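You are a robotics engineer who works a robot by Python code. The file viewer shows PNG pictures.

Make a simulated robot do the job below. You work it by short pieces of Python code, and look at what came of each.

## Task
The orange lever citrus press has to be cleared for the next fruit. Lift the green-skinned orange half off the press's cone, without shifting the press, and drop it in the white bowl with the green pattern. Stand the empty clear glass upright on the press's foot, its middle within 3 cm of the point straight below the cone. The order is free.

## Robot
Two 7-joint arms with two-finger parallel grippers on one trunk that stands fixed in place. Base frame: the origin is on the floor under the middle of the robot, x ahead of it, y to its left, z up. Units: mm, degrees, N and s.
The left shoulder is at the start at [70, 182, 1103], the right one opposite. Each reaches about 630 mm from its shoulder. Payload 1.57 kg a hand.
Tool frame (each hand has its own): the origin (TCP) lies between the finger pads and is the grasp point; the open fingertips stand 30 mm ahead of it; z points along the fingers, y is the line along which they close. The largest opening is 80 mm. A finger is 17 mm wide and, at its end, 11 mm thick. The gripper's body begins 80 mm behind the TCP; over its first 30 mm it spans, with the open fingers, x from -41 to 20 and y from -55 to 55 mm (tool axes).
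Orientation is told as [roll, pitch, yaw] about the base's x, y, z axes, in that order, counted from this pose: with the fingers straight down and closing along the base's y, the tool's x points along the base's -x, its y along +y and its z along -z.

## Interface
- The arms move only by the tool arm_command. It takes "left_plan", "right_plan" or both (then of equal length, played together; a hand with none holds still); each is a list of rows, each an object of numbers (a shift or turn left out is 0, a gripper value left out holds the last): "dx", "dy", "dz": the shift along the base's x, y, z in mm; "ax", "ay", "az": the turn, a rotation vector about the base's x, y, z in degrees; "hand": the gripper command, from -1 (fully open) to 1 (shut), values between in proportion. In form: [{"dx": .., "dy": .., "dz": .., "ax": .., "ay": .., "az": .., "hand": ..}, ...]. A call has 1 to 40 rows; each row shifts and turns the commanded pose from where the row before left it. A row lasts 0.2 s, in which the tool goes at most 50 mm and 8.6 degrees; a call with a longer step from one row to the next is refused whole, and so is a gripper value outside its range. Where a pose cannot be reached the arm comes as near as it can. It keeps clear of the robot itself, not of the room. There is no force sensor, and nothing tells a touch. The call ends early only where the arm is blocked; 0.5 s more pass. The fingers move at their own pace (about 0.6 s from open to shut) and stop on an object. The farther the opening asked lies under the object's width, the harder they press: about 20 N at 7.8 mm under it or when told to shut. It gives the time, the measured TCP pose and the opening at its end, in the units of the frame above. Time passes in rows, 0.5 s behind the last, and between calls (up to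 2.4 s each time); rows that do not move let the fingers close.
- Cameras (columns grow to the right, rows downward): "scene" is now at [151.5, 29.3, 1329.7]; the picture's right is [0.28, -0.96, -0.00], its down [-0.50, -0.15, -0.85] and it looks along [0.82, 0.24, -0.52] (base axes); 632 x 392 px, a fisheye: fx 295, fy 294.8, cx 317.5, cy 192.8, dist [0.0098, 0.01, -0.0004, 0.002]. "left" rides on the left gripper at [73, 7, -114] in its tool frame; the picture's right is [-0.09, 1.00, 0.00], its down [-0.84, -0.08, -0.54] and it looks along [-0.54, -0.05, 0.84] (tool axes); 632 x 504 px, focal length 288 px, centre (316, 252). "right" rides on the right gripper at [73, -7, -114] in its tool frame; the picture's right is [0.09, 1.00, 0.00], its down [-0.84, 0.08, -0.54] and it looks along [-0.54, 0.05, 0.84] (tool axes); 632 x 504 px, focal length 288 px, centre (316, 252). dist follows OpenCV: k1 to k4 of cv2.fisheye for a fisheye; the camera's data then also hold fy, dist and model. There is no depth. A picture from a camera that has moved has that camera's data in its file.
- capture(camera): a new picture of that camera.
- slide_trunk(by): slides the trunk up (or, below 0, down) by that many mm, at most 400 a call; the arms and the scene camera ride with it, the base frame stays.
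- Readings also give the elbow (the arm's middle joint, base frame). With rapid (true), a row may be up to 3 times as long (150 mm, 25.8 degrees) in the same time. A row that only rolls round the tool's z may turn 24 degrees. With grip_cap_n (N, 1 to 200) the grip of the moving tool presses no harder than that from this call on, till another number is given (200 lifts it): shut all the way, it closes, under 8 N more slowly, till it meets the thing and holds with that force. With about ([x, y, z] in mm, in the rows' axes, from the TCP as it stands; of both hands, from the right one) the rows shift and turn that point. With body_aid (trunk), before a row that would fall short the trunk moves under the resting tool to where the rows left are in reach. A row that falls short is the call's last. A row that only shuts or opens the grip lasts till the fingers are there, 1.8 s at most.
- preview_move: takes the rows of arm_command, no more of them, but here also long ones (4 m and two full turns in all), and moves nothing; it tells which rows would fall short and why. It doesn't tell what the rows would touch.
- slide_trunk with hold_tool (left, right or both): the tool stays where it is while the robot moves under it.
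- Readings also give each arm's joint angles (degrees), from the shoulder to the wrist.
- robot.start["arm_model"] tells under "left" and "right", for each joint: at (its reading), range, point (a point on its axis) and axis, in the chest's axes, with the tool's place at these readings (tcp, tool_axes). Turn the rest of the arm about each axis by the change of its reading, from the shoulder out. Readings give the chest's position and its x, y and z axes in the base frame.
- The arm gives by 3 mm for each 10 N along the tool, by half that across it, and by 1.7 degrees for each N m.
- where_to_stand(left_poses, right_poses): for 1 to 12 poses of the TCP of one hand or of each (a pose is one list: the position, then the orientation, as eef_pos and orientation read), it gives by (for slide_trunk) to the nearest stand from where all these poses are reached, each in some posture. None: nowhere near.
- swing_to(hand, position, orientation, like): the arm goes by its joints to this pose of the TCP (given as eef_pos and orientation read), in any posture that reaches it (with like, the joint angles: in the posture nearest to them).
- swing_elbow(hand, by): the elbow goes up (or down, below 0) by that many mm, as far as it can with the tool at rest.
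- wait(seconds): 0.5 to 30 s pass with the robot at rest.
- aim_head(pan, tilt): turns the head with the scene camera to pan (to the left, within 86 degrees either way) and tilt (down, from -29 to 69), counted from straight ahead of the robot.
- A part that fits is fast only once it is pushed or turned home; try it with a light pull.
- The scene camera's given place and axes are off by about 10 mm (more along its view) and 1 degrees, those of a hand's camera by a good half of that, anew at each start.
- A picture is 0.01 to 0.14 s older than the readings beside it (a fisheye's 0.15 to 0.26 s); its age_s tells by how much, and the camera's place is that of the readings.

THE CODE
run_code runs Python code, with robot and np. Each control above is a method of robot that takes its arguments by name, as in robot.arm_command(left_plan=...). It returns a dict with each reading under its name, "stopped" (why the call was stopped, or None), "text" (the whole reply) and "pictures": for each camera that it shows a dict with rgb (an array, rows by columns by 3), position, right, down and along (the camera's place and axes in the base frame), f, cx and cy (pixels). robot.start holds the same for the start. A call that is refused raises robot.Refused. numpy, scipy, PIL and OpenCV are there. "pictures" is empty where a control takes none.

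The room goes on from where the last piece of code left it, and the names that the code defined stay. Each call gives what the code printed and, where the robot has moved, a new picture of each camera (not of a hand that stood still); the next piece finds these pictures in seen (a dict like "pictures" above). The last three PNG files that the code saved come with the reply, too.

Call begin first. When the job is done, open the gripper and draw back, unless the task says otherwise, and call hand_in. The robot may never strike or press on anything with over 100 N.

Request:
begin()

```text
The code runs in /workdir/runs/start0.
t: 0.0
left_eef_pos: [304.7, 358.3, 1169.7]
left_orientation: [0.0, -0.2, 0.1]
left_width: 80.0
left_joint angles: [-14.1, 146.6, 11.5, 49.1, 140.7, -115.2, -15.0]
left_elbow: [133.7, 300.7, 1280.5]
right_eef_pos: [347.1, -251.2, 1103.1]
right_orientation: [0.1, 0.0, 0.0]
right_width: 80.2
right_joint angles: [137.4, 48.6, -106.0, 79.4, -62.6, 115.2, -147.4]
right_elbow: [181.8, -333.7, 1217.4]
trunk travel left (down, up): [-740.0, 200.0]
chest position: [2.3, -0.6, 1102.2]
chest axes: [[1.0, 0.0, -0.0022], [0.0, 1.0, -0.0003], [0.0022, 0.0003, 1.0]]
head pan, tilt: [16.4, 31.2]
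at 0 s; pictures: scene, right, left
```

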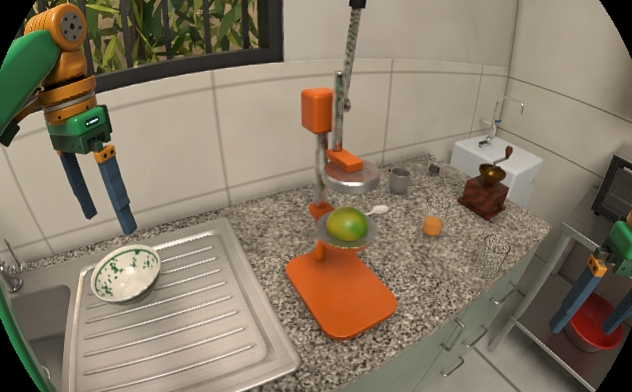

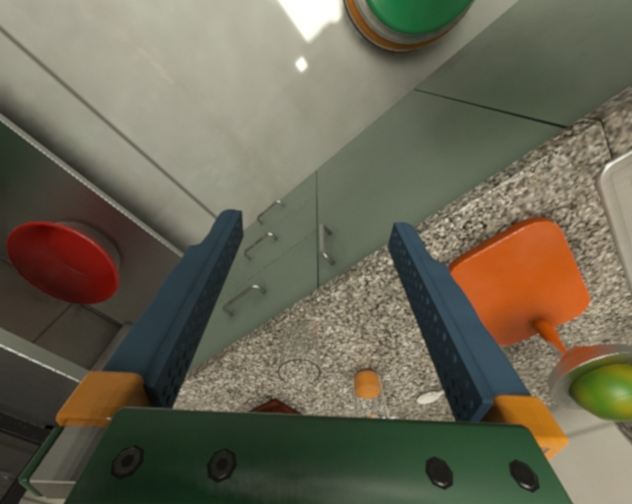

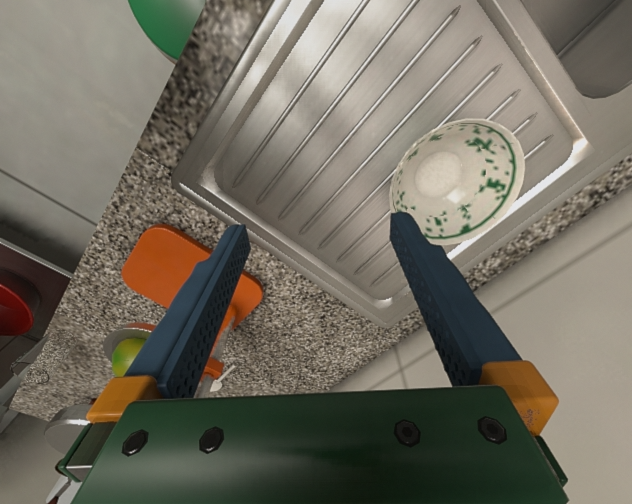

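```python
import numpy as np, cv2
from PIL import Image
print(robot.start.keys())
P=robot.start['pictures']
for k,v in P.items():
    print(k,{a:(b if a!='rgb' else b.shape) for a,b in v.items()})
print(robot.start['arm_model'])
def save(p,name,box=None,s=2):
    im=p['rgb']
    if box: im=im[box[1]:box[3],box[0]:box[2]]
    im=cv2.resize(im,None,fx=s,fy=s,interpolation=cv2.INTER_CUBIC)
    Image.fromarray(im).save(name)
save(P['scene'],'a.png',(260,0,560,350),3.5)
save(P['right'],'b.png',(200,200,632,450),3)
save(P['left'],'c.png',(0,200,300,504),3)
```

```text
dict_keys(['stopped', 'text', 't', 'left_eef_pos', 'left_orientation', 'left_width', 'left_joint angles', 'left_elbow', 'right_eef_pos', 'right_orientation', 'right_width', 'right_joint angles', 'right_elbow', 'trunk travel left (down, up)', 'chest position', 'chest axes', 'head pan, tilt', 'pictures', 'arm_model'])
scene {'position': array([ 151.5,   29.3, 1329.7]), 'right': array([ 2.820e-01, -9.594e-01, -3.000e-04]), 'down': array([-0.4985, -0.1462, -0.8545]), 'along': array([ 0.8197,  0.2412, -0.5195]), 'f': 295.0, 'cx': 317.5, 'cy': 192.8, 'fy': 294.8, 'dist': array([ 0.0098,  0.01  , -0.0004,  0.002 ]), 'model': 'fisheye', 'age_s': 0.249, 'rgb': (392, 632, 3)}
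right {'position': array([ 273.9, -257.9, 1217.3]), 'right': array([-9.370e-02,  9.956e-01,  1.000e-04]), 'down': array([0.8369, 0.0786, 0.5416]), 'along': array([ 0.5392,  0.0508, -0.8406]), 'f': 288.5, 'cx': 316.0, 'cy': 252.0, 'age_s': 0.03, 'rgb': (504, 632, 3)}
left {'position': array([ 230.6,  364.7, 1281.6]), 'right': array([0.0896, 0.996 , 0.0018]), 'down': array([ 0.8346, -0.0761,  0.5456]), 'along': array([ 0.5435, -0.0475, -0.838 ]), 'f': 288.5, 'cx': 316.0, 'cy': 252.0, 'age_s': 0.031, 'rgb': (504, 632, 3)}
{'left': {'at': [-14.08, 146.59, 11.47, 49.05, 140.71, -115.19, -14.97], 'range': [[-66.0, 170.0], [-23.0, 147.0], [-147.0, 147.0], [2.0, 144.0], [-164.0, 164.0], [-115.0, 115.0], [-172.0, 172.0]], 'point': [[67.6, 129.5, 0.0], [67.6, 181.7, 0.0], [80.8, 217.8, 53.1], [133.5, 298.2, 174.0], [178.7, 325.1, 217.6], [298.0, 357.4, 276.9], [298.4, 357.5, 221.9]], 'axis': [[0.0, -1.0, -0.0003], [0.9705, 0.0001, -0.2411], [-0.2013, -0.5504, -0.8102], [0.0629, 0.8182, -0.5715], [-0.8702, -0.2354, -0.4328], [0.2608, -0.9654, 0.0008], [-0.0078, -0.0013, 1.0]], 'slides': [False, False, False, False, False, False, False], 'tcp': [299.6, 357.7, 66.9], 'tool_axes': [[-1.0, -0.0026, -0.0078], [-0.0026, 1.0, 0.0013], [0.0078, 0.0013, -1.0]]}, 'right': {'at': [137.42, 48.56, -106.03, 79.42, -62.65, 115.24, -147.37], 'range': [[-66.0, 170.0], [-23.0, 147.0], [-147.0, 147.0], [2.0, 144.0], [-164.0, 164.0], [-115.0, 115.0], [-172.0, 172.0]], 'point': [[67.6, -130.1, -0.1], [67.6, -182.3, -0.1], [96.9, -231.5, 31.9], [180.6, -331.9, 114.2], [236.7, -319.5, 151.2], [340.9, -252.7, 210.1], [341.1, -252.7, 155.1]], 'axis': [[0.0, -1.0, -0.0003], [0.7378, 0.0002, -0.675], [0.4467, -0.7498, 0.4881], [-0.5695, 0.1825, 0.8015], [0.7603, 0.4875, 0.4292], [-0.5391, 0.8422, -0.0016], [0.0034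, 0.0003, -1.0]], 'slides': [False, False, False, False, False, False, False], 'tcp': [341.6, -252.6, 0.1], 'tool_axes': [[-1.0, 0.0001, -0.0034], [0.0001, 1.0, 0.0003], [0.0034, 0.0003, -1.0]]}}
at 0 s; pictures: a.png, b.png, c.png
```

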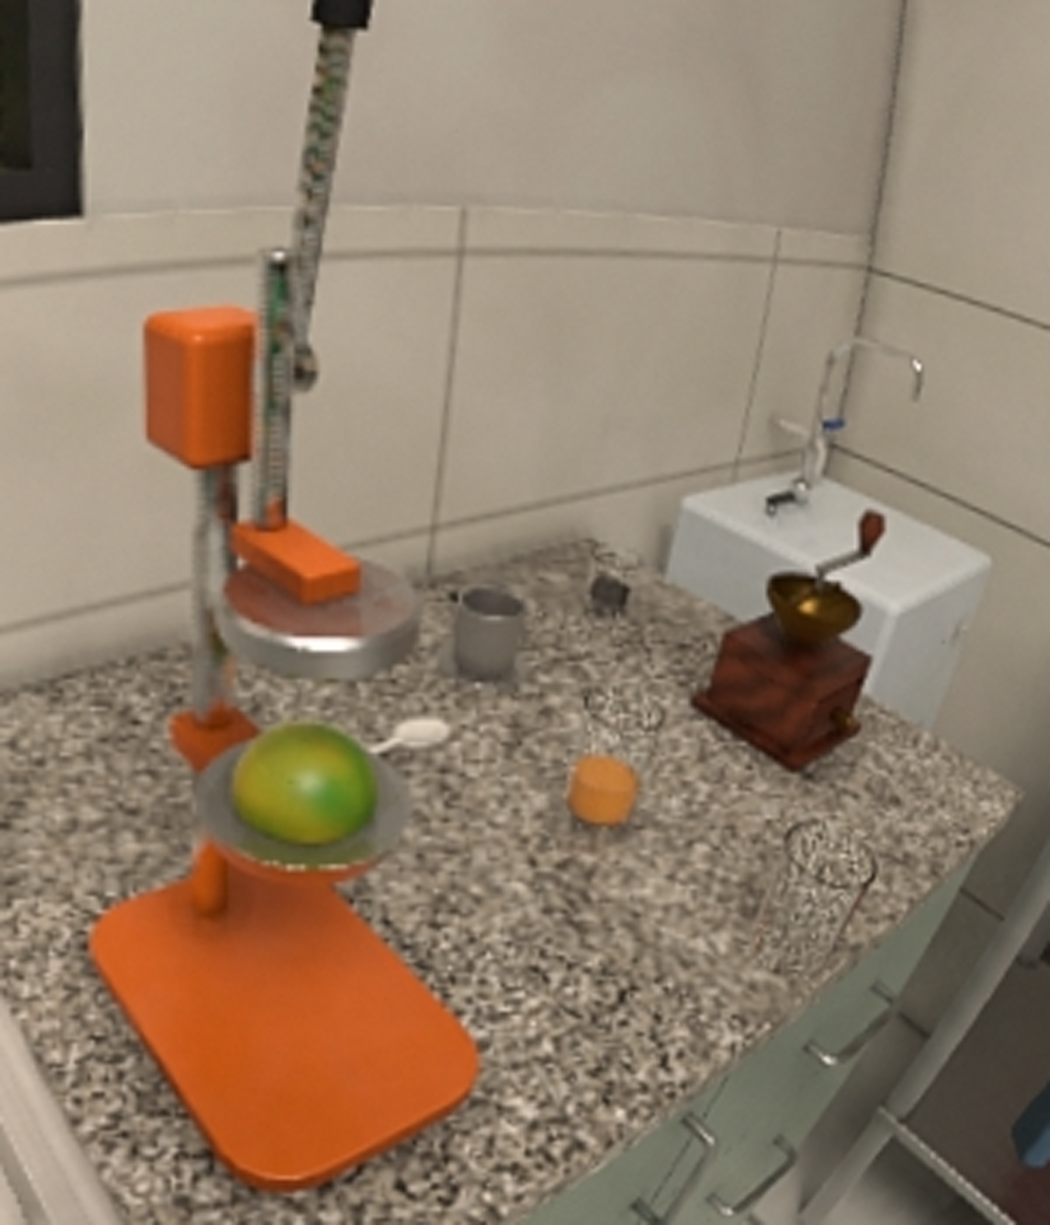

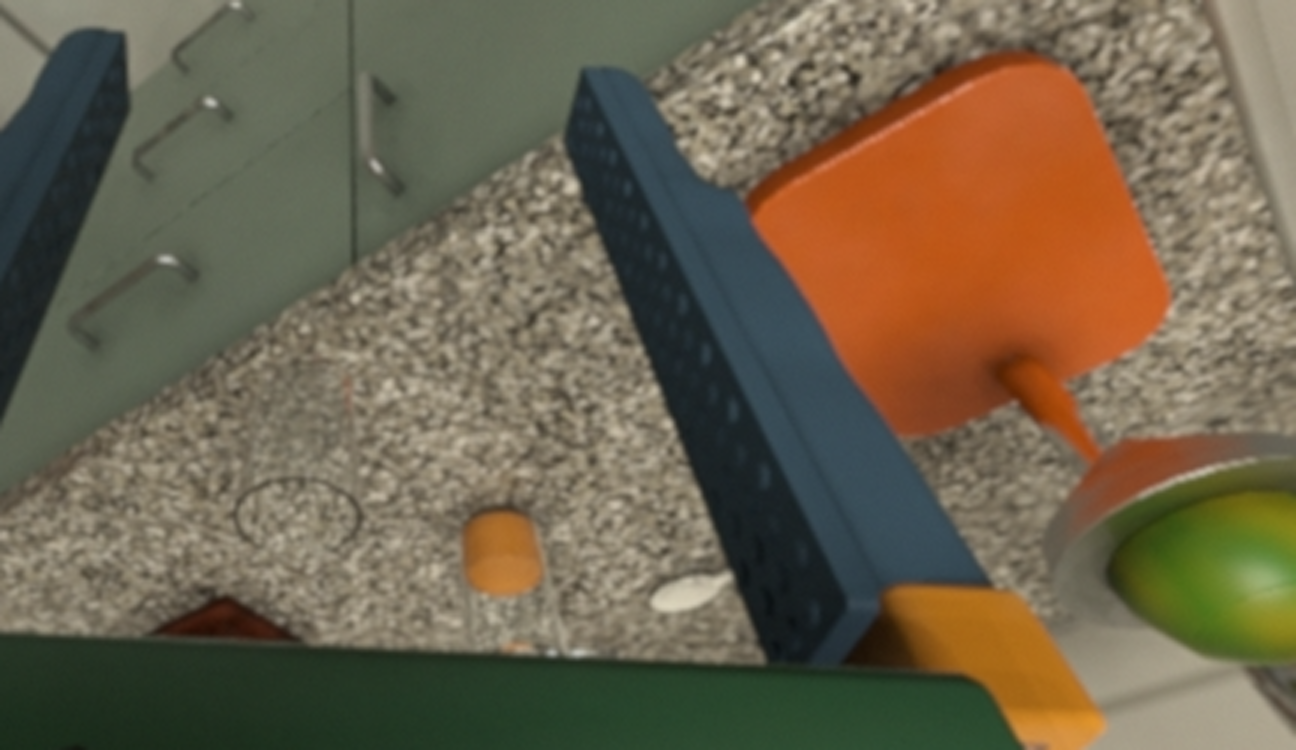

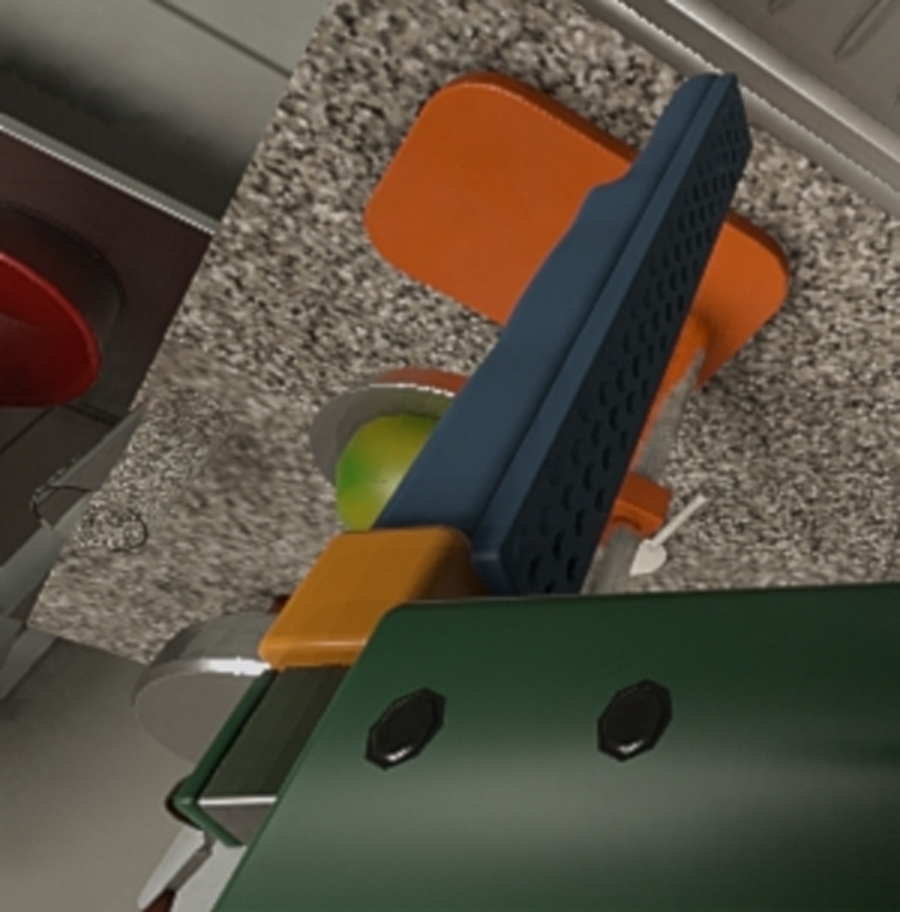

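```python
from scipy.spatial.transform import Rotation as Rot
from scipy.optimize import least_squares
np.set_printoptions(precision=1,suppress=True,linewidth=160)
def ray(p,u,v):
    if p.get('model')=='fisheye':
        K=np.array([[p['f'],0,p['cx']],[0,p['fy'],p['cy']],[0,0,1]])
        x=(u-p['cx'])/p['f'];y=(v-p['cy'])/p['fy']
        td=np.hypot(x,y);k=p['dist'];t=td
        for i in range(20): t=td/(1+k[0]*t**2+k[1]*t**4+k[2]*t**6+k[3]*t**8)
        d=np.array([np.sin(t)*x/max(td,1e-9),np.sin(t)*y/max(td,1e-9),np.cos(t)])
    else:
        d=np.array([(u-p['cx'])/p['f'],(v-p['cy'])/p['f'],1.])
    d=d[0]*p['right']+d[1]*p['down']+d[2]*p['along']
    return np.array(p['position'],float),d/np.linalg.norm(d)
def proj(p,X):
    X=np.atleast_2d(X)-p['position']
    x=X@p['right'];y=X@p['down'];z=X@p['along']
    if p.get('model')=='fisheye':
        r=np.hypot(x,y);t=np.arctan2(r,z);k=p['dist']
        td=t*(1+k[0]*t**2+k[1]*t**4+k[2]*t**6+k[3]*t**8)
        return np.stack([p['cx']+p['f']*td*x/r,p['cy']+p['fy']*td*y/r],-1)
    return np.stack([p['cx']+p['f']*x/z,p['cy']+p['f']*y/z],-1)
def tri(*obs):
    A=np.zeros((3,3));b=np.zeros(3);rs=[]
    for p,u,v in obs:
        o,d=ray(p,u,v);M=np.eye(3)-np.outer(d,d);A+=M;b+=M@o;rs.append((o,M))
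    X=np.linalg.solve(A,b)
    return X,np.array([np.linalg.norm(M@(X-o)) for o,M in rs])
def onz(p,u,v,z):
    o,d=ray(p,u,v);return o+d*(z-o[2])/d[2]
S,R,L=P['scene'],P['right'],P['left']
def s_(x,y): return (S,260+x/3.5-.36,y/3.5-.36)
def r_(x,y): return (R,200+x/3-.33,200+y/3-.33)
def l_(x,y): return (L,x/3-.33,200+y/3-.33)
print('spoon',tri(s_(420,733),r_(688,593),l_(648,556)))
print('glass rim',tri(s_(830,855),r_(298,515),l_(70,505)))
print('juice top',tri(s_(604,775),r_(503,570)))
print('orange',tri(s_(305,785),(R,607,391),l_(390,475)))
print('foot corner FL',tri(s_(275,1180),r_(1045,65),l_(470,82)))
print('foot corner FR',tri(s_(477,1070),r_(750,210),l_(368,225)))
print('foot corner BL',tri(s_(92,935),r_(1168,305),l_(788,270)))
print('post',tri(s_(208,905),r_(1015,370)))
print('bowl',tri((S,126,273),(L,457,181)))
print('counter corner',tri(s_(1020,795),l_(30,620)))
```

```text
spoon (array([876.4,  53.8, 851. ]), array([3.5, 3.3, 6.7]))
glass rim (array([ 675.6, -241.7,  935.4]), array([8.4, 5.9, 5.2]))
juice top (array([827.5, -98.4, 867.3]), array([0.4, 0.4]))
orange (array([ 538.6,   88.5, 1034.1]), array([4. , 3.3, 2.4]))
foot corner FL (array([429.3,  78.1, 857.4]), array([5.3, 5.5, 4.4]))
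foot corner FR (array([525.5, -22.6, 854.1]), array([4.9, 4.7, 0.4]))
foot corner BL (array([570.9, 230. , 858.4]), array([4.2, 9.7, 8.4]))
post (array([612.8, 161.7, 863.7]), array([1.8, 1.8]))
bowl (array([391.1, 550.9, 885.8]), array([4.7, 4.7]))
counter corner (array([ 922.5, -524.4,  852.5]), array([4.6, 4.6]))
at 0 s; pictures: none, as the robot has not moved
```

```python
AM=robot.start['arm_model']
R0=np.diag([-1.,1,-1])
def rpy2R(o): return Rot.from_euler('xyz',o,degrees=True).as_matrix()@R0
def R2rpy(Rm): return Rot.from_matrix(Rm@R0.T).as_euler('xyz',degrees=True)
def toolR(yaw,pitch=0,roll=0):
    # fingers point along yaw, pitched down by pitch, camera (tool x) up at roll 0
    y,p=np.radians([yaw,pitch])
    z=np.array([np.cos(y)*np.cos(p),np.sin(y)*np.cos(p),-np.sin(p)])
    x=np.array([np.cos(y)*np.sin(p),np.sin(y)*np.sin(p),np.cos(p)])
    M=np.stack([x,np.cross(z,x),z],1)
    return M@Rot.from_euler('z',roll,degrees=True).as_matrix()
def fk(h,q,chest):
    m=AM[h];Rm=np.eye(3);t=np.zeros(3);pts=[]
    for i in range(7):
        a=np.array(m['axis'][i]);a=a/np.linalg.norm(a);p=np.array(m['point'][i])
        pts.append(Rm@p+t+chest)
        Ri=Rot.from_rotvec(a*np.radians(q[i]-m['at'][i])).as_matrix()
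        t=Rm@(p-Ri@p)+t;Rm=Rm@Ri
    return Rm@np.array(m['tcp'])+t+chest,Rm@np.array(m['tool_axes']).T,np.array(pts)
def ik(h,X,Rm,chest,q0,w=0.02):
    rg=np.array(AM[h]['range']);lo=rg[:,0]+3;hi=rg[:,1]-3
    q0=np.clip(q0,lo+.1,hi-.1)
    def f(q):
        p,Rr,_=fk(h,q,chest)
        return np.r_[p-X,Rot.from_matrix(Rr@Rm.T).as_rotvec()*200,w*(q-q0)]
    s=least_squares(f,q0,bounds=(lo,hi),max_nfev=60)
    return s.x,np.linalg.norm(s.fun[:6])
def iks(h,X,Rm,cz,n=14):
    rg=np.array(AM[h]['range']);rng=np.random.default_rng(0);out=[]
    ch=np.array([2.3,-.6,cz])
    for i in range(n):
        q,e=ik(h,np.array(X,float),Rm,ch,rng.uniform(rg[:,0],rg[:,1])*0.8,0.005)
        if e<2: out.append(q);print('  ',q,'elbow',fk(h,q,ch)[2][3])
    return out
for nm,a in dict(c1=(R,650/3+200,80/3+200),c2=(R,200,200+495/3),c3=(L,340/3,200),c4=(L,30/3,200+620/3),c5=(S,333,391),c6=(S,551,227),c7=(L,208,0)).items(): print(nm,onz(*a,845))
print('left orange');iks('left',[538,88,1034],toolR(0,0),1102)
print('right glass');iks('right',[675,-241,900],toolR(0,15),980)
print('right place');iks('right',[538,88,915],toolR(40,15),980)
```

```text
c1 [455.4 -93.9 845. ]
c2 [ 809.8 -446.7  845. ]
c3 [384.3  23.2 845. ]
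c4 [ 945.1 -548.3  845. ]
c5 [331.4  56.3 845. ]
c6 [ 924.5 -527.9  845. ]
c7 [157.9 247.2 845. ]
left orange
   [ 35.1  13.8 -39.  108.3 151.7  59.4  49.6] elbow [208.4 219.4 936.1]
   [  22.4  -11.   -15.9  108.3  -27.2  -45.  -163.9] elbow [171.4 133.3 913.3]
   [ 35.3  14.1 -39.4 108.3 151.8  59.6  50. ] elbow [208.9 220.4 936.7]
   [  36.6   15.5  -41.3  108.3  -27.9  -60.6 -127.9] elbow [211.7 225.3 940.4]
   [ 61.   30.4 -73.  108.3 -20.3 -72.6 -99.2] elbow [ 247.7  272.9 1011.7]
   [  52.2   27.1  -62.   108.3  -23.3  -69.3 -108.1] elbow [237.4 263.  986.1]
   [ 70.   31.9 -83.9 108.3 -17.1 -75.3 -91. ] elbow [ 256.1  277.7 1037.3]
   [ 69.4  31.9 -83.1 108.3 -17.3 -75.2 -91.5] elbow [ 255.6  277.5 1035.5]
right glass
   [ 103.    21.  -144.    43.1    8.2   -8.6  -49. ] elbow [ 277.1 -249.1 1009.7]
   [  65.6   12.    -8.8   43.1 -161.    33.3   -5.3] elbow [ 274.4 -225.1  911.9]
   [  68.7   20.1  -32.5   43.1   27.7  -29.7 -169. ] elbow [ 271.9 -246.6  922. ]
   [ 66.8   1.   20.9  43.1   6.5 -36.1 154.1] elbow [ 278.9 -194.8  913.4]
   [  66.7   16.2  -20.6   43.1 -156.5   31.6    2.8] elbow [ 273.  -236.4  915.8]
   [  69.7   21.3  -36.9   43.1 -150.9   28.9   13.9] elbow [ 271.6 -249.7  924.6]
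   [  76.    26.4  -60.1   43.1   35.3  -24.4 -150.3] elbow [ 270.8 -262.8  941.7]
   [  85.1   28.8  -86.7   43.1   39.2  -18.9 -130.6] elbow [ 271.4 -268.7  964.2]
   [  80.4   28.1  -73.3   43.1   37.8  -21.7 -140.9] elbow [ 270.9 -266.9  952.7]
   [  90.1   28.5 -100.8   43.1   38.9  -15.8 -118.2] elbow [ 272.3 -268.   976.4]
   [  81.6   28.4  -76.8   43.1 -141.7   20.9   41.7] elbow [ 271.  -267.6  955.6]
   [  70.    21.7  -38.5   43.1 -150.4   28.6   15. ] elbow [ 271.5 -250.9  925.6]
right place
   [ 115.7    5.2 -131.4   83.7   -3.7  -23.4  -43.9] elbow [ 273.5 -186.2 1062. ]
   [  46.2  -15.7  -19.1   83.7 -161.    58.   -11.1] elbow [ 235.2 -116.7  851.4]
   [  55.1    0.   -39.7   83.7   26.6  -50.4 -169. ] elbow [ 259.2 -168.7  869.5]
   [ 45.  -19.6 -14.6  83.7  17.  -59.4 164.1] elbow [ 229.6 -104.3  851.3]
   [  57.5    2.7  -44.1   83.7 -152.3   48.6   15.6] elbow [ 263.4 -177.7  876.3]
   [  47.3  -13.   -22.4   83.7 -159.6   56.9   -7.5] elbow [ 239.2 -125.6  852.3]
   [  52.5   -3.4  -34.6   83.7 -155.    52.4    5.6] elbow [ 253.7 -157.1  862.6]
   [ 104.5   12.3 -113.9   83.7   13.6  -24.6  -78.8] elbow [ 282.9 -209.6 1026.3]
   [  82.7   15.4  -82.5   83.7   28.9  -33.6 -123.9] elbow [ 285.  -219.7  955.6]
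   [  70.    11.7  -64.1   83.7 -149.7   40.5   36.2] elbow [ 278.2 -207.7  915. ]
   [  80.1   15.   -78.9   83.7 -150.5   34.9   52. ] elbow [ 284.2 -218.4  947.4]
   [ 44.9 -20.  -14.1  83.7  16.7 -59.5 163.6] elbow [ 229.  -103.   851.4]
at 0 s; pictures: none, as the robot has not moved
```

```python
st=robot.start
def upd(r):
    global st
    st=r
    print('t',r['t'],'stopped',r['stopped'])
    for h in('left','right'):
        print(h,np.array(r[h+'_eef_pos']),np.array(r[h+'_orientation']),r[h+'_width'],'q',np.array(r[h+'_joint angles']),'elb',np.array(r[h+'_elbow']))
    print('chest',r['chest position'])
    return r
def path(h,q1,n=8):
    q0=np.array(st[h+'_joint angles']);ch=np.array(st['chest position'])
    for s in np.linspace(0,1,n+1):
        p,Rm,pts=fk(h,q0+(q1-q0)*s,ch);print('   tcp',p,'wrist',pts[5],'elb',pts[3])
print('right');a=iks('right',[420,-170,1080],toolR(55,5),1102)
print('left');b=iks('left',[400,200,1100],toolR(-30,10),1102)
```

```text
right
   [ 33.8  17.2  30.8 109.5 -95.5  97.6 -33.5] elbow [ 200.4 -258.3  942.2]
   [ 16.9  72.9  -5.6 109.5 -41.8  39.8 -56.5] elbow [ 110.6 -391.1 1045.1]
   [ 17.4  56.6   7.  109.5 116.8 -53.9 138.2] elbow [ 126.7 -366.6  995.9]
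   [ 17.5  56.    7.3 109.5 -63.8  54.4 -41.5] elbow [ 127.4 -365.5  994.3]
   [ 16.8  59.4   5.2 109.5 -60.1  51.1 -43.7] elbow [ 123.1 -372.  1003.8]
   [ 34.8  83.7 -32.  109.5 -20.2  33.6 -73.7] elbow [ 105.9 -398.7 1083.4]
   [ 75.6  86.4 -76.  109.5 -10.5  32.3 -81.9] elbow [ 105.6 -399.5 1098.3]
   [ 16.3  63.4   2.6 109.4 124.6 -47.6 133.3] elbow [ 118.7 -378.6 1015.1]
   [ 26.1  81.4 -21.4 109.5 -25.6  34.6 -69.3] elbow [ 106.5 -397.7 1074.6]
   [ 60.4  86.  -59.9 109.5 -13.   32.6 -79.7] elbow [ 105.6 -399.4 1094.5]
   [ 22.3  40.6  16.1 109.5 -77.6  70.3 -35.2] elbow [ 151.6 -329.6  960.4]
   [  41.8    6.    39.9  109.5   74.5 -112.   143.7] elbow [ 226.9 -220.1  952.9]
left
   [  31.2   19.5   33.9  136.7 -113.1  100.1   -7.8] elbow [190.6 265.8 939.4]
   [ -31.6   73.7   51.2  136.7   82.2  -33.4 -169. ] elbow [  58.7  395.6 1056.8]
   [ 35.1 114.4 -36.  136.7 116.1   3.1 169. ] elbow [  39.7  385.4 1176.4]
   [  10.2   48.4   29.1  136.7 -103.1   66.1    3.2] elbow [113.8 351.7 971. ]
   [-26.9  72.6  47.6 136.7 -98.   35.3  10.4] elbow [  61.   394.4 1050.9]
   [ 38.6 112.5 -38.2 136.7 -15.1  -1.4 -60.6] elbow [  39.3  388.1 1168.4]
   [ 37.2 113.2 -37.3 136.7 -44.3  -1.9 -31.1] elbow [  39.4  387.1 1171.4]
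   [ 63.3 105.1 -56.3 136.7 -98.6  11.1  19.2] elbow [  40.9  396.8 1130.5]
   [ 38.4 112.6 -38.  136.7 161.    1.4 123.4] elbow [  39.4  388.  1168.8]
   [ 36.4 113.7 -36.9 136.7 -54.1  -2.3 -21.1] elbow [  39.5  386.5 1173.2]
   [ 77.7 103.2 -68.4 136.7 -97.4  15.3  16.7] elbow [  42.8  398.5 1116.4]
   [ -9.2  65.4  35.8 136.7 -99.3  45.3   8.1] elbow [  75.4  385.1 1021.1]
   [  38.7    9.5   38.2  136.7   61.2 -112.   166.2] elbow [217.3 230.8 947.1]
at 0 s; pictures: none, as the robot has not moved
```

```python
ch=np.array(st['chest position'])
qr,e=ik('right',np.array([420,-150,1080.]),toolR(55,8),ch,np.array([110,60,-105,100,-10,30,-90.]),0.05);print(qr,e);path('right',qr)
ql,e=ik('left',np.array([400,260,1100.]),toolR(-35,10),ch,np.array([30,110,-30,120,130,-20,100.]),0.05);print(ql,e);path('left',ql)
ql2,e=ik('left',np.array([400,260,1100.]),toolR(-35,10),ch,np.array([30,110,-30,120,0,-20,-60.]),0.05);print(ql2,e);path('left',ql2)
```

```text
[ 110.4   84.1 -110.1  113.3  -14.7   27.1  -75.2] 0.07601555272025172
   tcp [ 343.9 -253.1 1102.3] wrist [ 343.2 -253.6 1312.3] elb [ 182.9 -332.6 1216.3]
   tcp [ 354.4 -223.9 1079.3] wrist [ 348.  -266.1 1284.9] elb [ 180.8 -344.6 1200.9]
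   tcp [ 361.  -194.1 1065. ] wrist [ 349.8 -277.6 1257.3] elb [ 176.8 -355.6 1185.6]
   tcp [ 366.2 -166.8 1059.3] wrist [ 348.5 -287.9 1229.9] elb [ 170.6 -365.6 1170.6]
   tcp [ 372.2 -145.1 1060.9] wrist [ 344.1 -297.  1203.1] elb [ 162.6 -374.5 1156.3]
   tcp [ 380.5 -131.4 1067.2] wrist [ 337.  -304.9 1177.3] elb [ 152.6 -382.2 1142.8]
   tcp [ 391.8 -127.4 1074.9] wrist [ 327.2 -311.4 1152.8] elb [ 141.  -388.7 1130.5]
   tcp [ 405.6 -133.7 1080.3] wrist [ 315.  -316.5 1130. ] elb [ 127.8 -394.  1119.5]
   tcp [ 420. -150. 1080.] wrist [ 300.7 -320.4 1109.2] elb [ 113.3 -398.  1110.1]
[ 69.6 107.8 -65.4 117.4 161.  -26.6 115. ] 0.23875823874283555
   tcp [ 301.9  356.9 1169. ] wrist [ 300.5  356.6 1379. ] elb [ 135.9  297.6 1276.2]
   tcp [ 302.4  382.4 1158.6] wrist [ 267.1  390.1 1365.5] elb [ 102.8  315.7 1272.5]
   tcp [ 306.2  399.1 1142.4] wrist [ 238.4  419.3 1340.1] elb [  73.   332.5 1261.2]
   tcp [ 315.3  404.7 1123.1] wrist [ 217.4  440.8 1305.3] elb [  48.1  347.7 1243.5]
   tcp [ 330.2  397.7 1104.8] wrist [ 205.8  451.9 1265. ] elb [  29.7  361.1 1221.2]
   tcp [ 349.5  377.9 1091.4] wrist [ 203.8  450.7 1224. ] elb [  18.6  372.7 1196.3]
   tcp [ 370.2  346.8 1085.8] wrist [ 209.7  437.2 1186.8] elb [  15.1  382.2 1171. ]
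   tcp [ 388.3  306.4 1089.1] wrist [ 220.1  412.3 1157.1] elb [  18.8  389.7 1147.4]
   tcp [ 400.1  259.9 1100.1] wrist [ 230.7  378.5 1136.8] elb [  28.7  395.2 1127.5]
[ 49.9 111.9 -52.3 117.4   2.6  25.4 -84. ] 0.1300878222989482
   tcp [ 301.9  356.9 1169. ] wrist [ 300.5  356.6 1379. ] elb [ 135.9  297.6 1276.2]
   tcp [ 306.5  450.4 1164.7] wrist [ 278.5  383.5 1361.8] elb [ 110.3  313.6 1272.5]
   tcp [ 305.6  531.9 1174.3] wrist [ 259.   407.1 1336.6] elb [  86.6  328.7 1263.9]
   tcp [ 315.   584.8 1189.4] wrist [ 243.4  424.7 1304.8] elb [  65.9  342.6 1250.9]
   tcp [ 343.7  598.5 1199.6] wrist [ 232.7  434.2 1268.7] elb [  49.   355.1 1234.4]
   tcp [ 386.8  566.3 1196.4] wrist [ 227.1  434.4 1231. ] elb [  36.7  366.2 1215.4]
   tcp [ 425.3  488.5 1177.1] wrist [ 226.   424.7 1194.7] elb [  29.1  375.8 1195. ]
   tcp [ 435.2  377.5 1143.8] wrist [ 228.   405.6 1162.6] elb [  26.6  383.9 1174.3]
   tcp [ 400.1  260.  1100. ] wrist [ 230.6  378.5 1136.6] elb [  28.9  390.3 1154.6]
at 0 s; pictures: none, as the robot has not moved
```

```python
def swingq(h,q):
    p,Rm,_=fk(h,q,np.array(st['chest position']))
    return upd(robot.swing_to(hand=h,position=p.tolist(),orientation=R2rpy(Rm).tolist(),like=list(map(float,q))))
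swingq('right',qr)
q0=np.array(st['left_joint angles'])
swingq('left',(q0+ql2)/2)
swingq('left',ql2)
```

```text
t 2.6 stopped None
left [ 304.6  358.1 1169.7] [ 0.  -0.1  0.1] 80.0 q [ -14.1  146.5   11.5   49.2  140.7 -115.1  -14.9] elb [ 133.7  300.7 1280.5]
right [ 420.9 -150.2 1079.2] [  -1.7   81.9 -126.5] 80.2 q [ 106.6   84.7 -106.   113.4  -15.3   27.7  -74.9] elb [ 114.1 -398.4 1107.1]
chest [2.0, -0.8, 1102.7]
t 5.0 stopped None
left [ 342.9  598.4 1200. ] [ 69.5  17.9 -40.8] 80.0 q [ 19.8 128.4 -19.8  84.2  70.9 -46.7 -50.1] elb [  46.1  357.9 1231.5]
right [ 419.8 -149.7 1079.2] [  -1.4   82.  -126.1] 80.2 q [ 106.8   84.5 -106.   113.3  -15.5   27.9  -74.4] elb [ 114.1 -398.4 1107.1]
chest [1.3, 1.2, 1102.5]
t 6.8 stopped None
left [ 399.2  261.9 1099.9] [ -0.6  80.2 144.7] 80.0 q [ 49.9 113.3 -53.  118.4   5.8  25.2 -87.2] elb [  25.6  390.8 1158.2]
right [ 420.  -150.  1079.1] [  -1.6   82.  -126.4] 80.2 q [ 106.7   84.5 -106.   113.3  -15.4   27.8  -74.7] elb [ 114.1 -398.4 1107.1]
chest [1.8, 0.6, 1102.9]
at 7 s; pictures: scene, right, left
```

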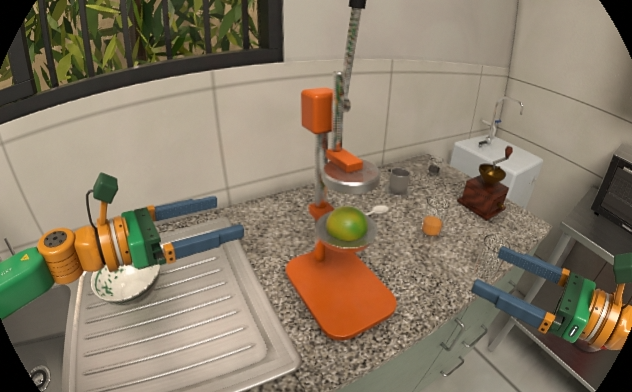

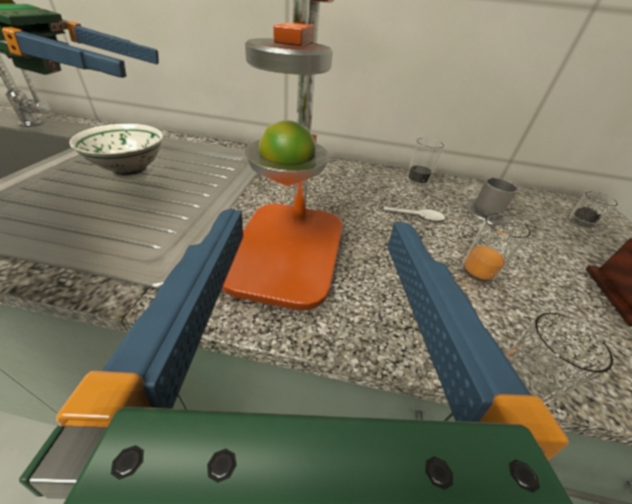

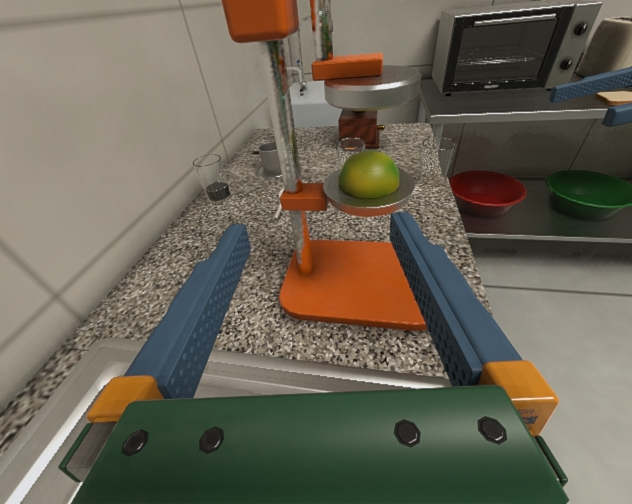

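```python
R1,L1,S1=seen['right'],seen['left'],seen['scene']
def zoom(p,name,box,s,pts=None,step=10):
    im=p['rgb'][box[1]:box[3],box[0]:box[2]]
    im=cv2.resize(im,None,fx=s,fy=s,interpolation=cv2.INTER_CUBIC).copy()
    for u in range(-(-box[0]//step)*step,box[2],step):
        x=int((u-box[0]+.5)*s);cv2.line(im,(x,0),(x,8),(255,255,0),1)
        if u%(2*step)==0: cv2.putText(im,str(u),(x-12,20),0,.4,(255,255,0),1)
    for v in range(-(-box[1]//step)*step,box[3],step):
        y=int((v-box[1]+.5)*s);cv2.line(im,(0,y),(8,y),(255,255,0),1)
        if v%(2*step)==0: cv2.putText(im,str(v),(10,y+4),0,.4,(255,255,0),1)
    if pts is not None:
        for u,v in proj(p,pts):
            if np.isfinite(u+v) and abs(u)<3000 and abs(v)<3000: cv2.circle(im,(int((u-box[0]+.5)*s),int((v-box[1]+.5)*s)),1,(0,255,255),-1)
    Image.fromarray(im).save(name)
zoom(R1,'a.png',(220,10,360,210),6)
zoom(L1,'b.png',(270,40,430,230),6)
zoom(R1,'c.png',(470,280,632,430),6)
```

```text
at 7 s; pictures: a.png, b.png, c.png
```

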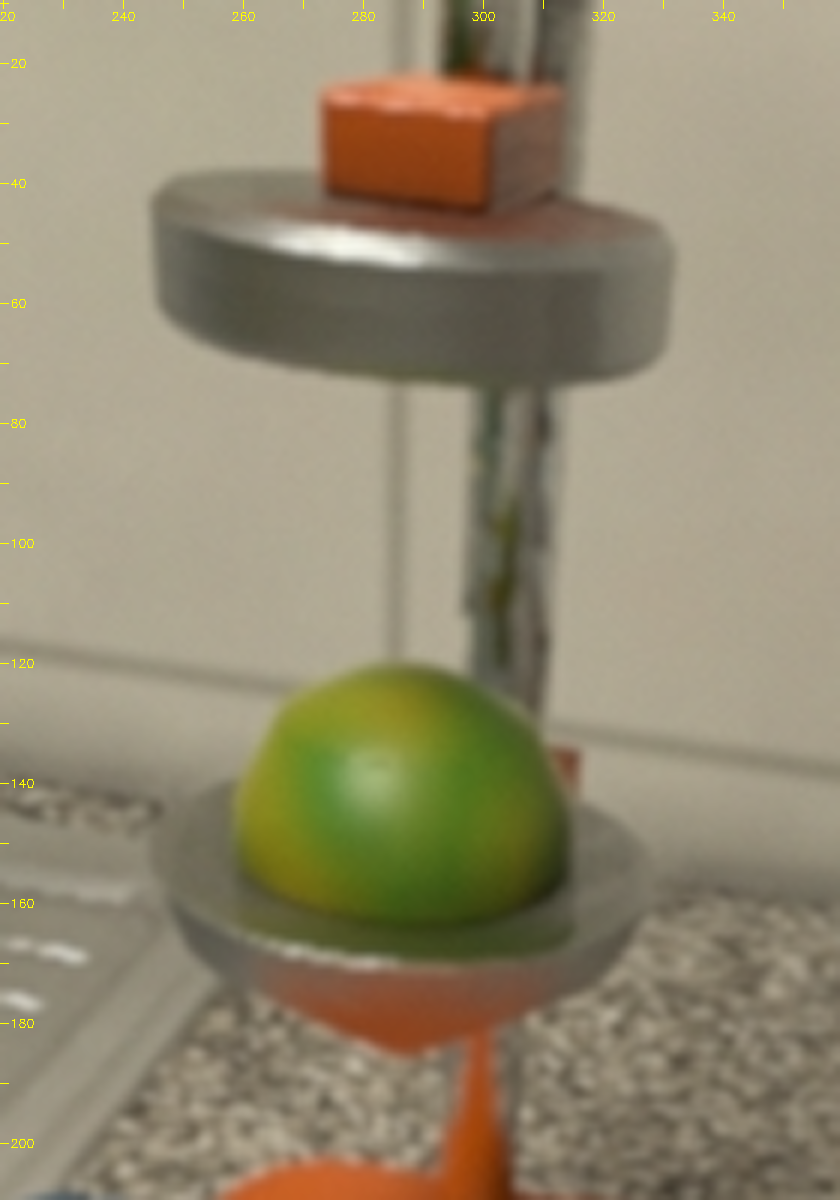

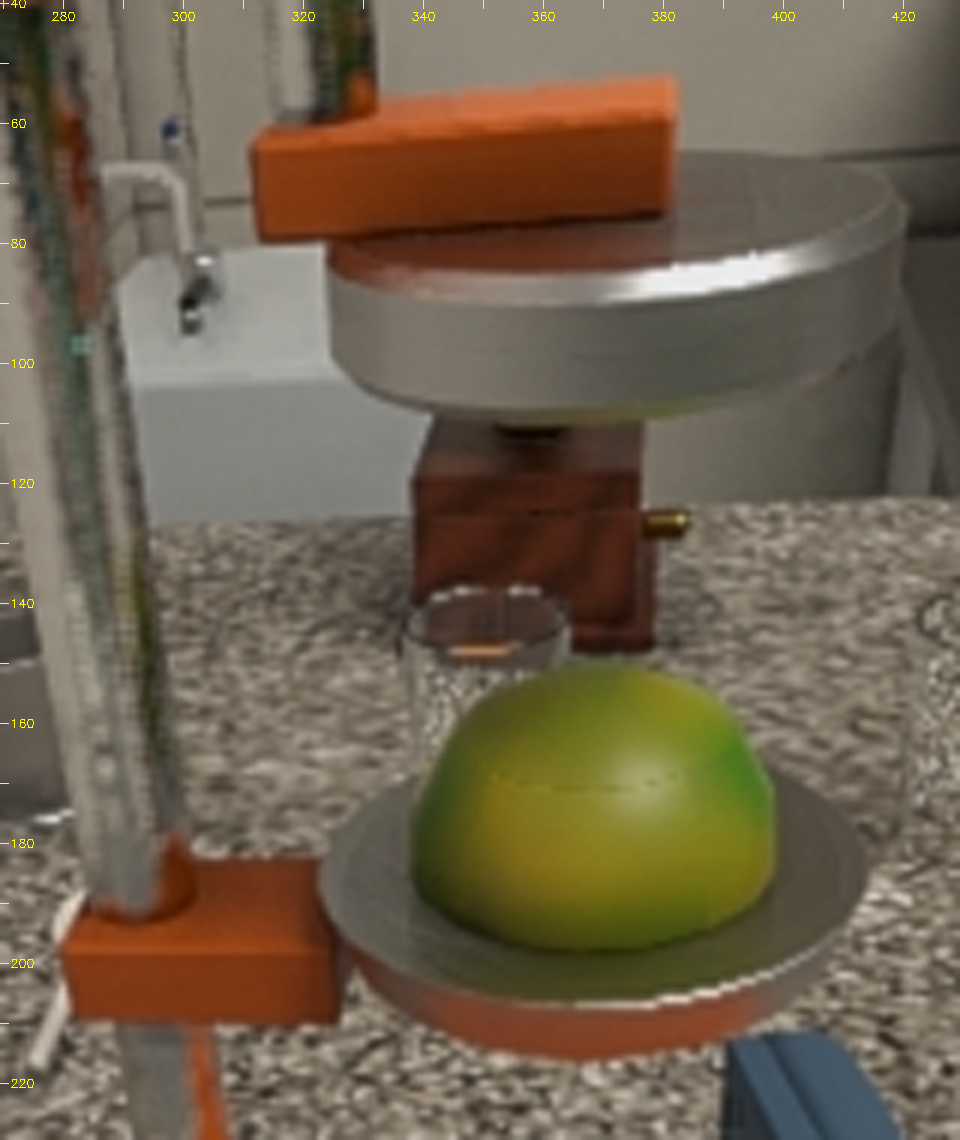

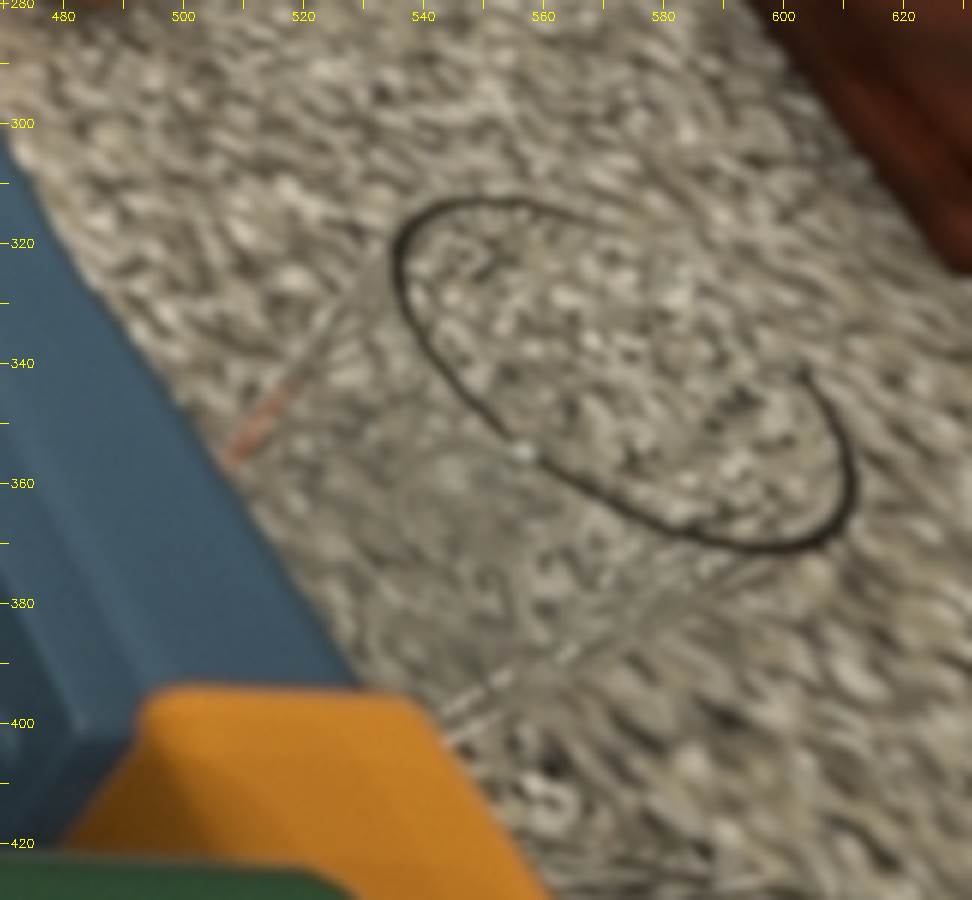

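```python
def Z(box,s,pts): return [(box[0]+x/s-.5,box[1]+y/s-.5) for x,y in pts]
th=np.linspace(0,2*np.pi,721)
def circ(c,n=721):
    t=np.linspace(0,2*np.pi,n);return np.stack([c[0]+c[3]*np.cos(t),c[1]+c[3]*np.sin(t),c[2]+0*t],1)
def fitc(obs,c0):
    def f(c):
        r=[]
        for p,pts in obs:
            uv=proj(p,circ(c,2000))
            for q in pts: r.append(np.min(np.linalg.norm(uv-q,axis=1)))
        return np.array(r)
    s=least_squares(f,np.array(c0,float),diff_step=None,x_scale=1,method='trf',jac='3-point')
    return s.x,np.sqrt(np.mean(s.fun**2))
bR=(220,10);bL=(270,40)
fun=[(R1,Z(bR,6,[(150,850),(170,805),(225,778),(190,905),(280,948),(400,965),(540,960),(630,925),(655,880),(630,835),(585,805)])),
     (L1,Z(bL,6,[(320,875),(350,815),(410,785),(350,935),(450,985),(600,1008),(750,980),(835,930),(868,865),(840,810),(780,770)]))]
print('funnel',fitc(fun,[538,88,1025,50]))
org=[(R1,Z(bR,6,[(235,845),(260,885),(320,912),(420,926),(510,915),(560,888),(572,860)])),
     (L1,Z(bL,6,[(412,860),(440,905),(500,935),(590,950),(690,933),(750,895),(776,845)]))]
print('orange base',fitc(org,[538,88,1025,35]))
cup=[(R1,Z(bR,6,[(157,295),(190,332),(280,362),(400,380),(550,387),(640,372),(668,345)])),
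     (L1,Z(bL,6,[(332,355),(370,395),(450,415),(560,423),(700,412),(820,378),(895,320)]))]
print('cup bottom',fitc(cup,[538,88,1120,50]))
print('top',tri((R1,*Z(bR,6,[(405,663)])[0]),(L1,*Z(bL,6,[(605,662)])[0])))
print('funnel tip',tri((R1,*Z(bR,6,[(405,1056)])[0]),(R,*r_(1105,447)[1:])))
gl=[(R1,Z((470,280),6,[(398,265),(420,218),(490,200),(590,222),(420,335),(525,452),(650,520),(770,548),(840,525),(852,480),(805,375)])),
    (R,Z((200,200),3,[(235,515),(255,488),(298,478),(340,490),(361,515),(345,543),(255,543)]))]
print('glass',fitc(gl,[675,-241,935,32]))
print('block corner',tri((R1,*Z(bR,6,[(325,195)])[0]),(L1,*Z(bL,6,[(668,210)])[0])))
```

```text
funnel (array([ 541.4,   97.4, 1014.8,   54.6]), np.float64(2.854644134538983))
orange base (array([ 541.4,   96.5, 1016.5,   37.8]), np.float64(2.1911094898599996))
cup bottom (array([ 536.6,  105.4, 1116.2,   57.6]), np.float64(3.0908159903994723))
top (array([ 540.6,   94.2, 1055. ]), array([4.6, 4.6]))
funnel tip (array([537.7,  80.9, 979.7]), array([1.6, 1.6]))
glass (array([ 628.7, -248.3,  972.8,   28. ]), np.float64(0.354209379683918))
block corner (array([ 525.9,   97.7, 1131.1]), array([5.3, 5.3]))
at 7 s; pictures: none, as the robot has not moved
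```

```python
def pose(h): return np.array(st[h+'_eef_pos'],float),rpy2R(st[h+'_orientation'])
def rows_to(p0,Rm0,p1,Rm1,v=30,w=6,n=None,hand=None):
    d=np.array(p1,float)-p0;rv=np.degrees(Rot.from_matrix(Rm1@Rm0.T).as_rotvec())
    if n is None: n=max(1,int(np.ceil(max(np.linalg.norm(d)/v,np.linalg.norm(rv)/w))))
    r=dict(dx=d[0]/n,dy=d[1]/n,dz=d[2]/n,ax=rv[0]/n,ay=rv[1]/n,az=rv[2]/n)
    r={k:float(x) for k,x in r.items()}
    if hand is not None: r['hand']=hand
    return [dict(r) for i in range(n)]
def mv(h,p1,Rm1=None,v=30,w=6,prev=False,hand=None,**kw):
    p0,Rm0=pose(h)
    if Rm1 is None: Rm1=Rm0
    rows=rows_to(p0,Rm0,p1,Rm1,v,w,hand=hand)
    if prev:
        print(robot.preview_move(**{h+'_plan':rows})['text']);return
    r=robot.arm_command(**{h+'_plan':rows},**kw);upd(r)
    if r['stopped']: print(r['text'])
    return r
views={'left':[],'right':[]}
def snap(h):
    robot.wait(seconds=0.5)
    r=robot.capture(camera=h);p=r['pictures'][h]
    views[h].append(p);return p
views['left']+=[L,L1];views['right']+=[R,R1]
for p,o in [([380,260,1080],(-10,25,0)),([370,200,1080],(-20,10,25)),([390,160,1060],(0,10,-15)),([400,110,1050],(0,5,0))]:
    r=mv('left',p,toolR(*o))
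    if r['stopped']: break
    snap('left')
print(r['text'])
```

```text
t 8.3 stopped None
left [ 380.8  258.5 1080.7] [  0.1  64.3 169.6] 80.0 q [ 28.1 140.6 -30.9 142.2  14.9  -6.4 -66.6] elb [  13.   329.7 1254. ]
right [ 420.3 -149.8 1080.1] [  -1.8   82.2 -126.5] 80.2 q [ 106.7   84.5 -106.   113.3  -15.4   27.8  -74.7] elb [ 114.1 -398.4 1107.1]
chest [2.2, 0.1, 1102.8]
t 9.9 stopped None
left [ 379.   255.4 1080.8] [ -4.8  66.1 163.7] 80.0 q [ 30.1 138.  -32.5 143.7  12.2  -8.4 -68.7] elb [  10.7  336.3 1248.4]
right [ 420.4 -148.4 1079.3] [  -1.6   82.  -126.5] 80.2 q [ 106.7   84.5 -106.   113.2  -15.4   27.8  -74.7] elb [ 114.1 -398.4 1107.1]
chest [1.8, -0.6, 1102.9]
t 10.7 stopped None
left [ 379.2  255.1 1080.7] [ -4.8  66.1 163.7] 80.0 q [ 29.9 138.  -32.4 143.7  12.2  -8.7 -68.7] elb [  10.7  336.3 1248.4]
right [ 420.4 -148.4 1079.3] [  -1.6   81.9 -126.3] 80.2 q [ 106.7   84.5 -106.   113.2  -15.4   27.8  -74.7] elb [ 114.1 -398.4 1107.1]
chest [1.8, -0.6, 1102.9]
t 11.7 stopped None
left [ 380.9  254.7 1080.1] [ -3.6  66.4 164.8] 80.0 q [ 29.7 137.6 -32.  143.6  12.4  -8.8 -68.4] elb [  13.2  338.2 1244.3]
right [ 420.5 -148.3 1079.3] [  -1.6   81.9 -126.4] 80.2 q [ 106.7   84.5 -106.   113.2  -15.4   27.8  -74.7] elb [ 114.1 -398.4 1107.1]
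chest [1.9, -0.5, 1102.9]
t: 11.7
left_eef_pos: [380.9, 254.7, 1080.1]
left_orientation: [-3.6, 66.4, 164.8]
left_width: 80.0
left_joint angles: [29.7, 137.6, -32.0, 143.6, 12.4, -8.8, -68.4]
left_elbow: [13.2, 338.2, 1244.3]
left hand out of reach, approached as far as the arm can: row 1 (row 1: joint 4 at its end (1 is at the shoulder); short by 30.0 mm and 4.0 degrees)
right_eef_pos: [420.5, -148.3, 1079.3]
right_orientation: [-1.6, 81.9, -126.4]
right_width: 80.2
right_joint angles: [106.7, 84.5, -106.0, 113.2, -15.4, 27.8, -74.7]
right_elbow: [114.1, -398.4, 1107.1]
left joints allow a turn about the tool's z of: [160.0, -310.0]
trunk travel left (down, up): [-740.0, 200.0]
chest position: [1.9, -0.5, 1102.9]
chest axes: [[1.0, 0.0, -0.0015], [0.0, 1.0, 0.0], [0.0015, 0.0, 1.0]]
head pan, tilt: [16.4, 31.2]
at 12 s; pictures: scene, left
```

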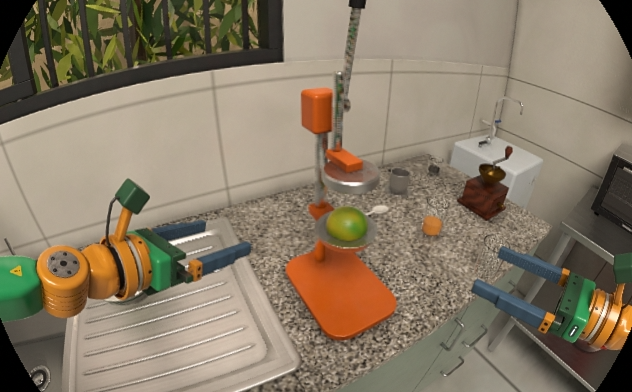

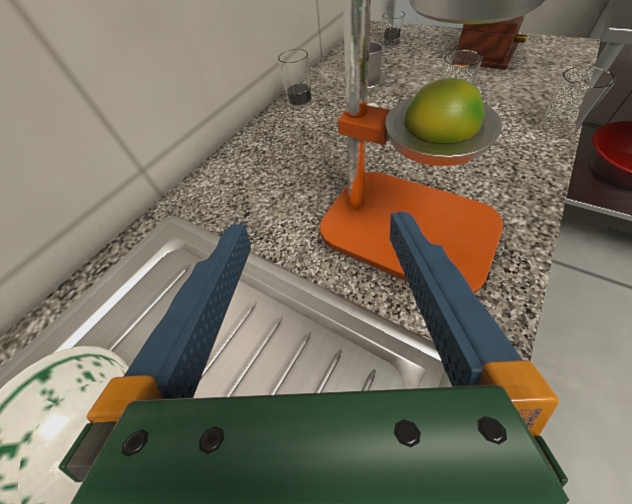

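```python
def upd(r,hs=('left','right')):
    global st
    st=r
    print('t',r['t'],'stopped',r['stopped'],'chest z',r['chest position'][2])
    for h in hs:
        print(' ',h,np.array(r[h+'_eef_pos']),np.array(r[h+'_orientation']),r[h+'_width'],'q',np.array(r[h+'_joint angles']),'elb',np.array(r[h+'_elbow']))
    return r
def mv(h,p1,Rm1=None,v=30,w=6,prev=False,hand=None,**kw):
    p0,Rm0=pose(h)
    if Rm1 is None: Rm1=Rm0
    rows=rows_to(p0,Rm0,p1,Rm1,v,w,hand=hand)
    if prev:
        print(robot.preview_move(**{h+'_plan':rows})['text']);return
    r=robot.arm_command(**{h+'_plan':rows},**kw);upd(r,(h,))
    if r['stopped'] or 'out of reach' in r['text']:
        print(r['text']);raise RuntimeError('move fell short')
    return r
views['left']=views['left'][:3]
mv('left',[420,230,1080],toolR(-35,15,25),prev=True)
mv('right',[450,-170,1050],toolR(30,25,20),prev=True)
```

```text
every row is in reach
every row is in reach
at 12 s; pictures: scene
```

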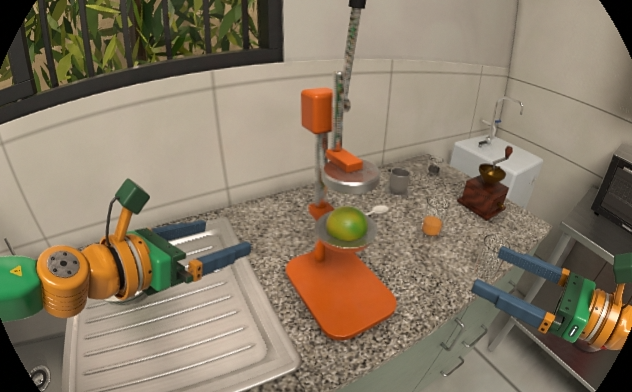

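```python
def go(h,p,Rm=None,**kw):
    p0,Rm0=pose(h)
    rows=rows_to(p0,Rm0,p,Rm0 if Rm is None else Rm,kw.get('v',30),kw.get('w',6))
    t=robot.preview_move(**{h+'_plan':rows})['text']
    if 'every row is in reach' not in t: print(t);raise RuntimeError('preview')
    return mv(h,p,Rm,**kw)
for p,o in [([420,230,1080],(-35,15,25)),([430,220,1040],(-40,20,-25)),([440,260,1060],(-15,35,0)),([420,190,1030],(-35,5,0))]:
    go('left',p,toolR(*o));snap('left')
for p,o in [([450,-170,1050],(30,25,20)),([480,-220,1030],(15,20,-15)),([480,-140,1020],(40,20,-20)),([470,-100,1020],(60,5,0))]:
    go('right',p,toolR(*o));snap('right')
def sheet(ps,name):
    ims=[p['rgb'] for p in ps]
    while len(ims)%2: ims.append(ims[0]*0)
    Image.fromarray(np.vstack([np.hstack(ims[i:i+2]) for i in range(0,len(ims),2)])).save(name)
sheet(views['left'][-4:],'a.png');sheet(views['right'][-4:],'b.png')
```

```text
t 14.2 stopped None chest z 1102.9
  left [ 420.7  230.5 1080.3] [-58.1  61.1  83.6] 80.0 q [ 32.8 107.3 -34.8 120.5 -13.8  16.1 -92.2] elb [  56.2  395.1 1158. ]
t 16.8 stopped None chest z 1103.2
  left [ 430.7  218.3 1038.9] [  48.8   58.1 -166.8] 80.0 q [  3.5 108.4 -14.6 114.9   0.3  19.3 -59.1] elb [  86.3  389.8 1170.5]
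t 18.9 stopped None chest z 1103.2
  left [ 437.7  260.3 1060.3] [ -0.3  55.5 164.8] 80.0 q [  1.2 141.5 -14.3 121.2   1.7   4.7 -49.6] elb [  88.1  322.3 1272. ]
t 21.8 stopped None chest z 1103.4
  left [ 422.1  191.8 1030. ] [  1.9  84.8 146.7] 80.0 q [ 15.2  98.2 -36.1 127.3 -97.  -16.1   0.7] elb [  83.9  399.8 1123. ]
t 24.1 stopped None chest z 1103.4
  right [ 450.6 -172.6 1050.3] [-35.2  58.4 170. ] 80.2 q [ 122.9   79.6 -114.8  126.  -108.6   32.    50.4] elb [ 126.2 -391.7 1126.9]
t 26.5 stopped None chest z 1103.4
  right [ 479.1 -218.6 1031. ] [  35.3   65.7 -126.9] 80.2 q [ 113.1   80.5 -115.5  125.2 -147.6   31.9   50.5] elb [ 124.8 -392.1 1116.6]
t 28.7 stopped None chest z 1103.8
  right [ 480.5 -141.1 1019.9] [ 43.6  61.6 -92.8] 80.2 q [ 129.4   63.5 -142.6  112.4 -116.7   -1.1   15.9] elb [ 167.6 -370.  1161.2]
t 31.3 stopped None chest z 1101.8
  right [ 468.9  -99.8 1019.6] [  -2.9   85.  -123.1] 80.2 q [ 108.3   58.1 -132.5   95.8 -136.8  -34.6   46.7] elb [ 199.9 -359.6 1130. ]
at 32 s; pictures: scene, right, left, a.png, b.png
```

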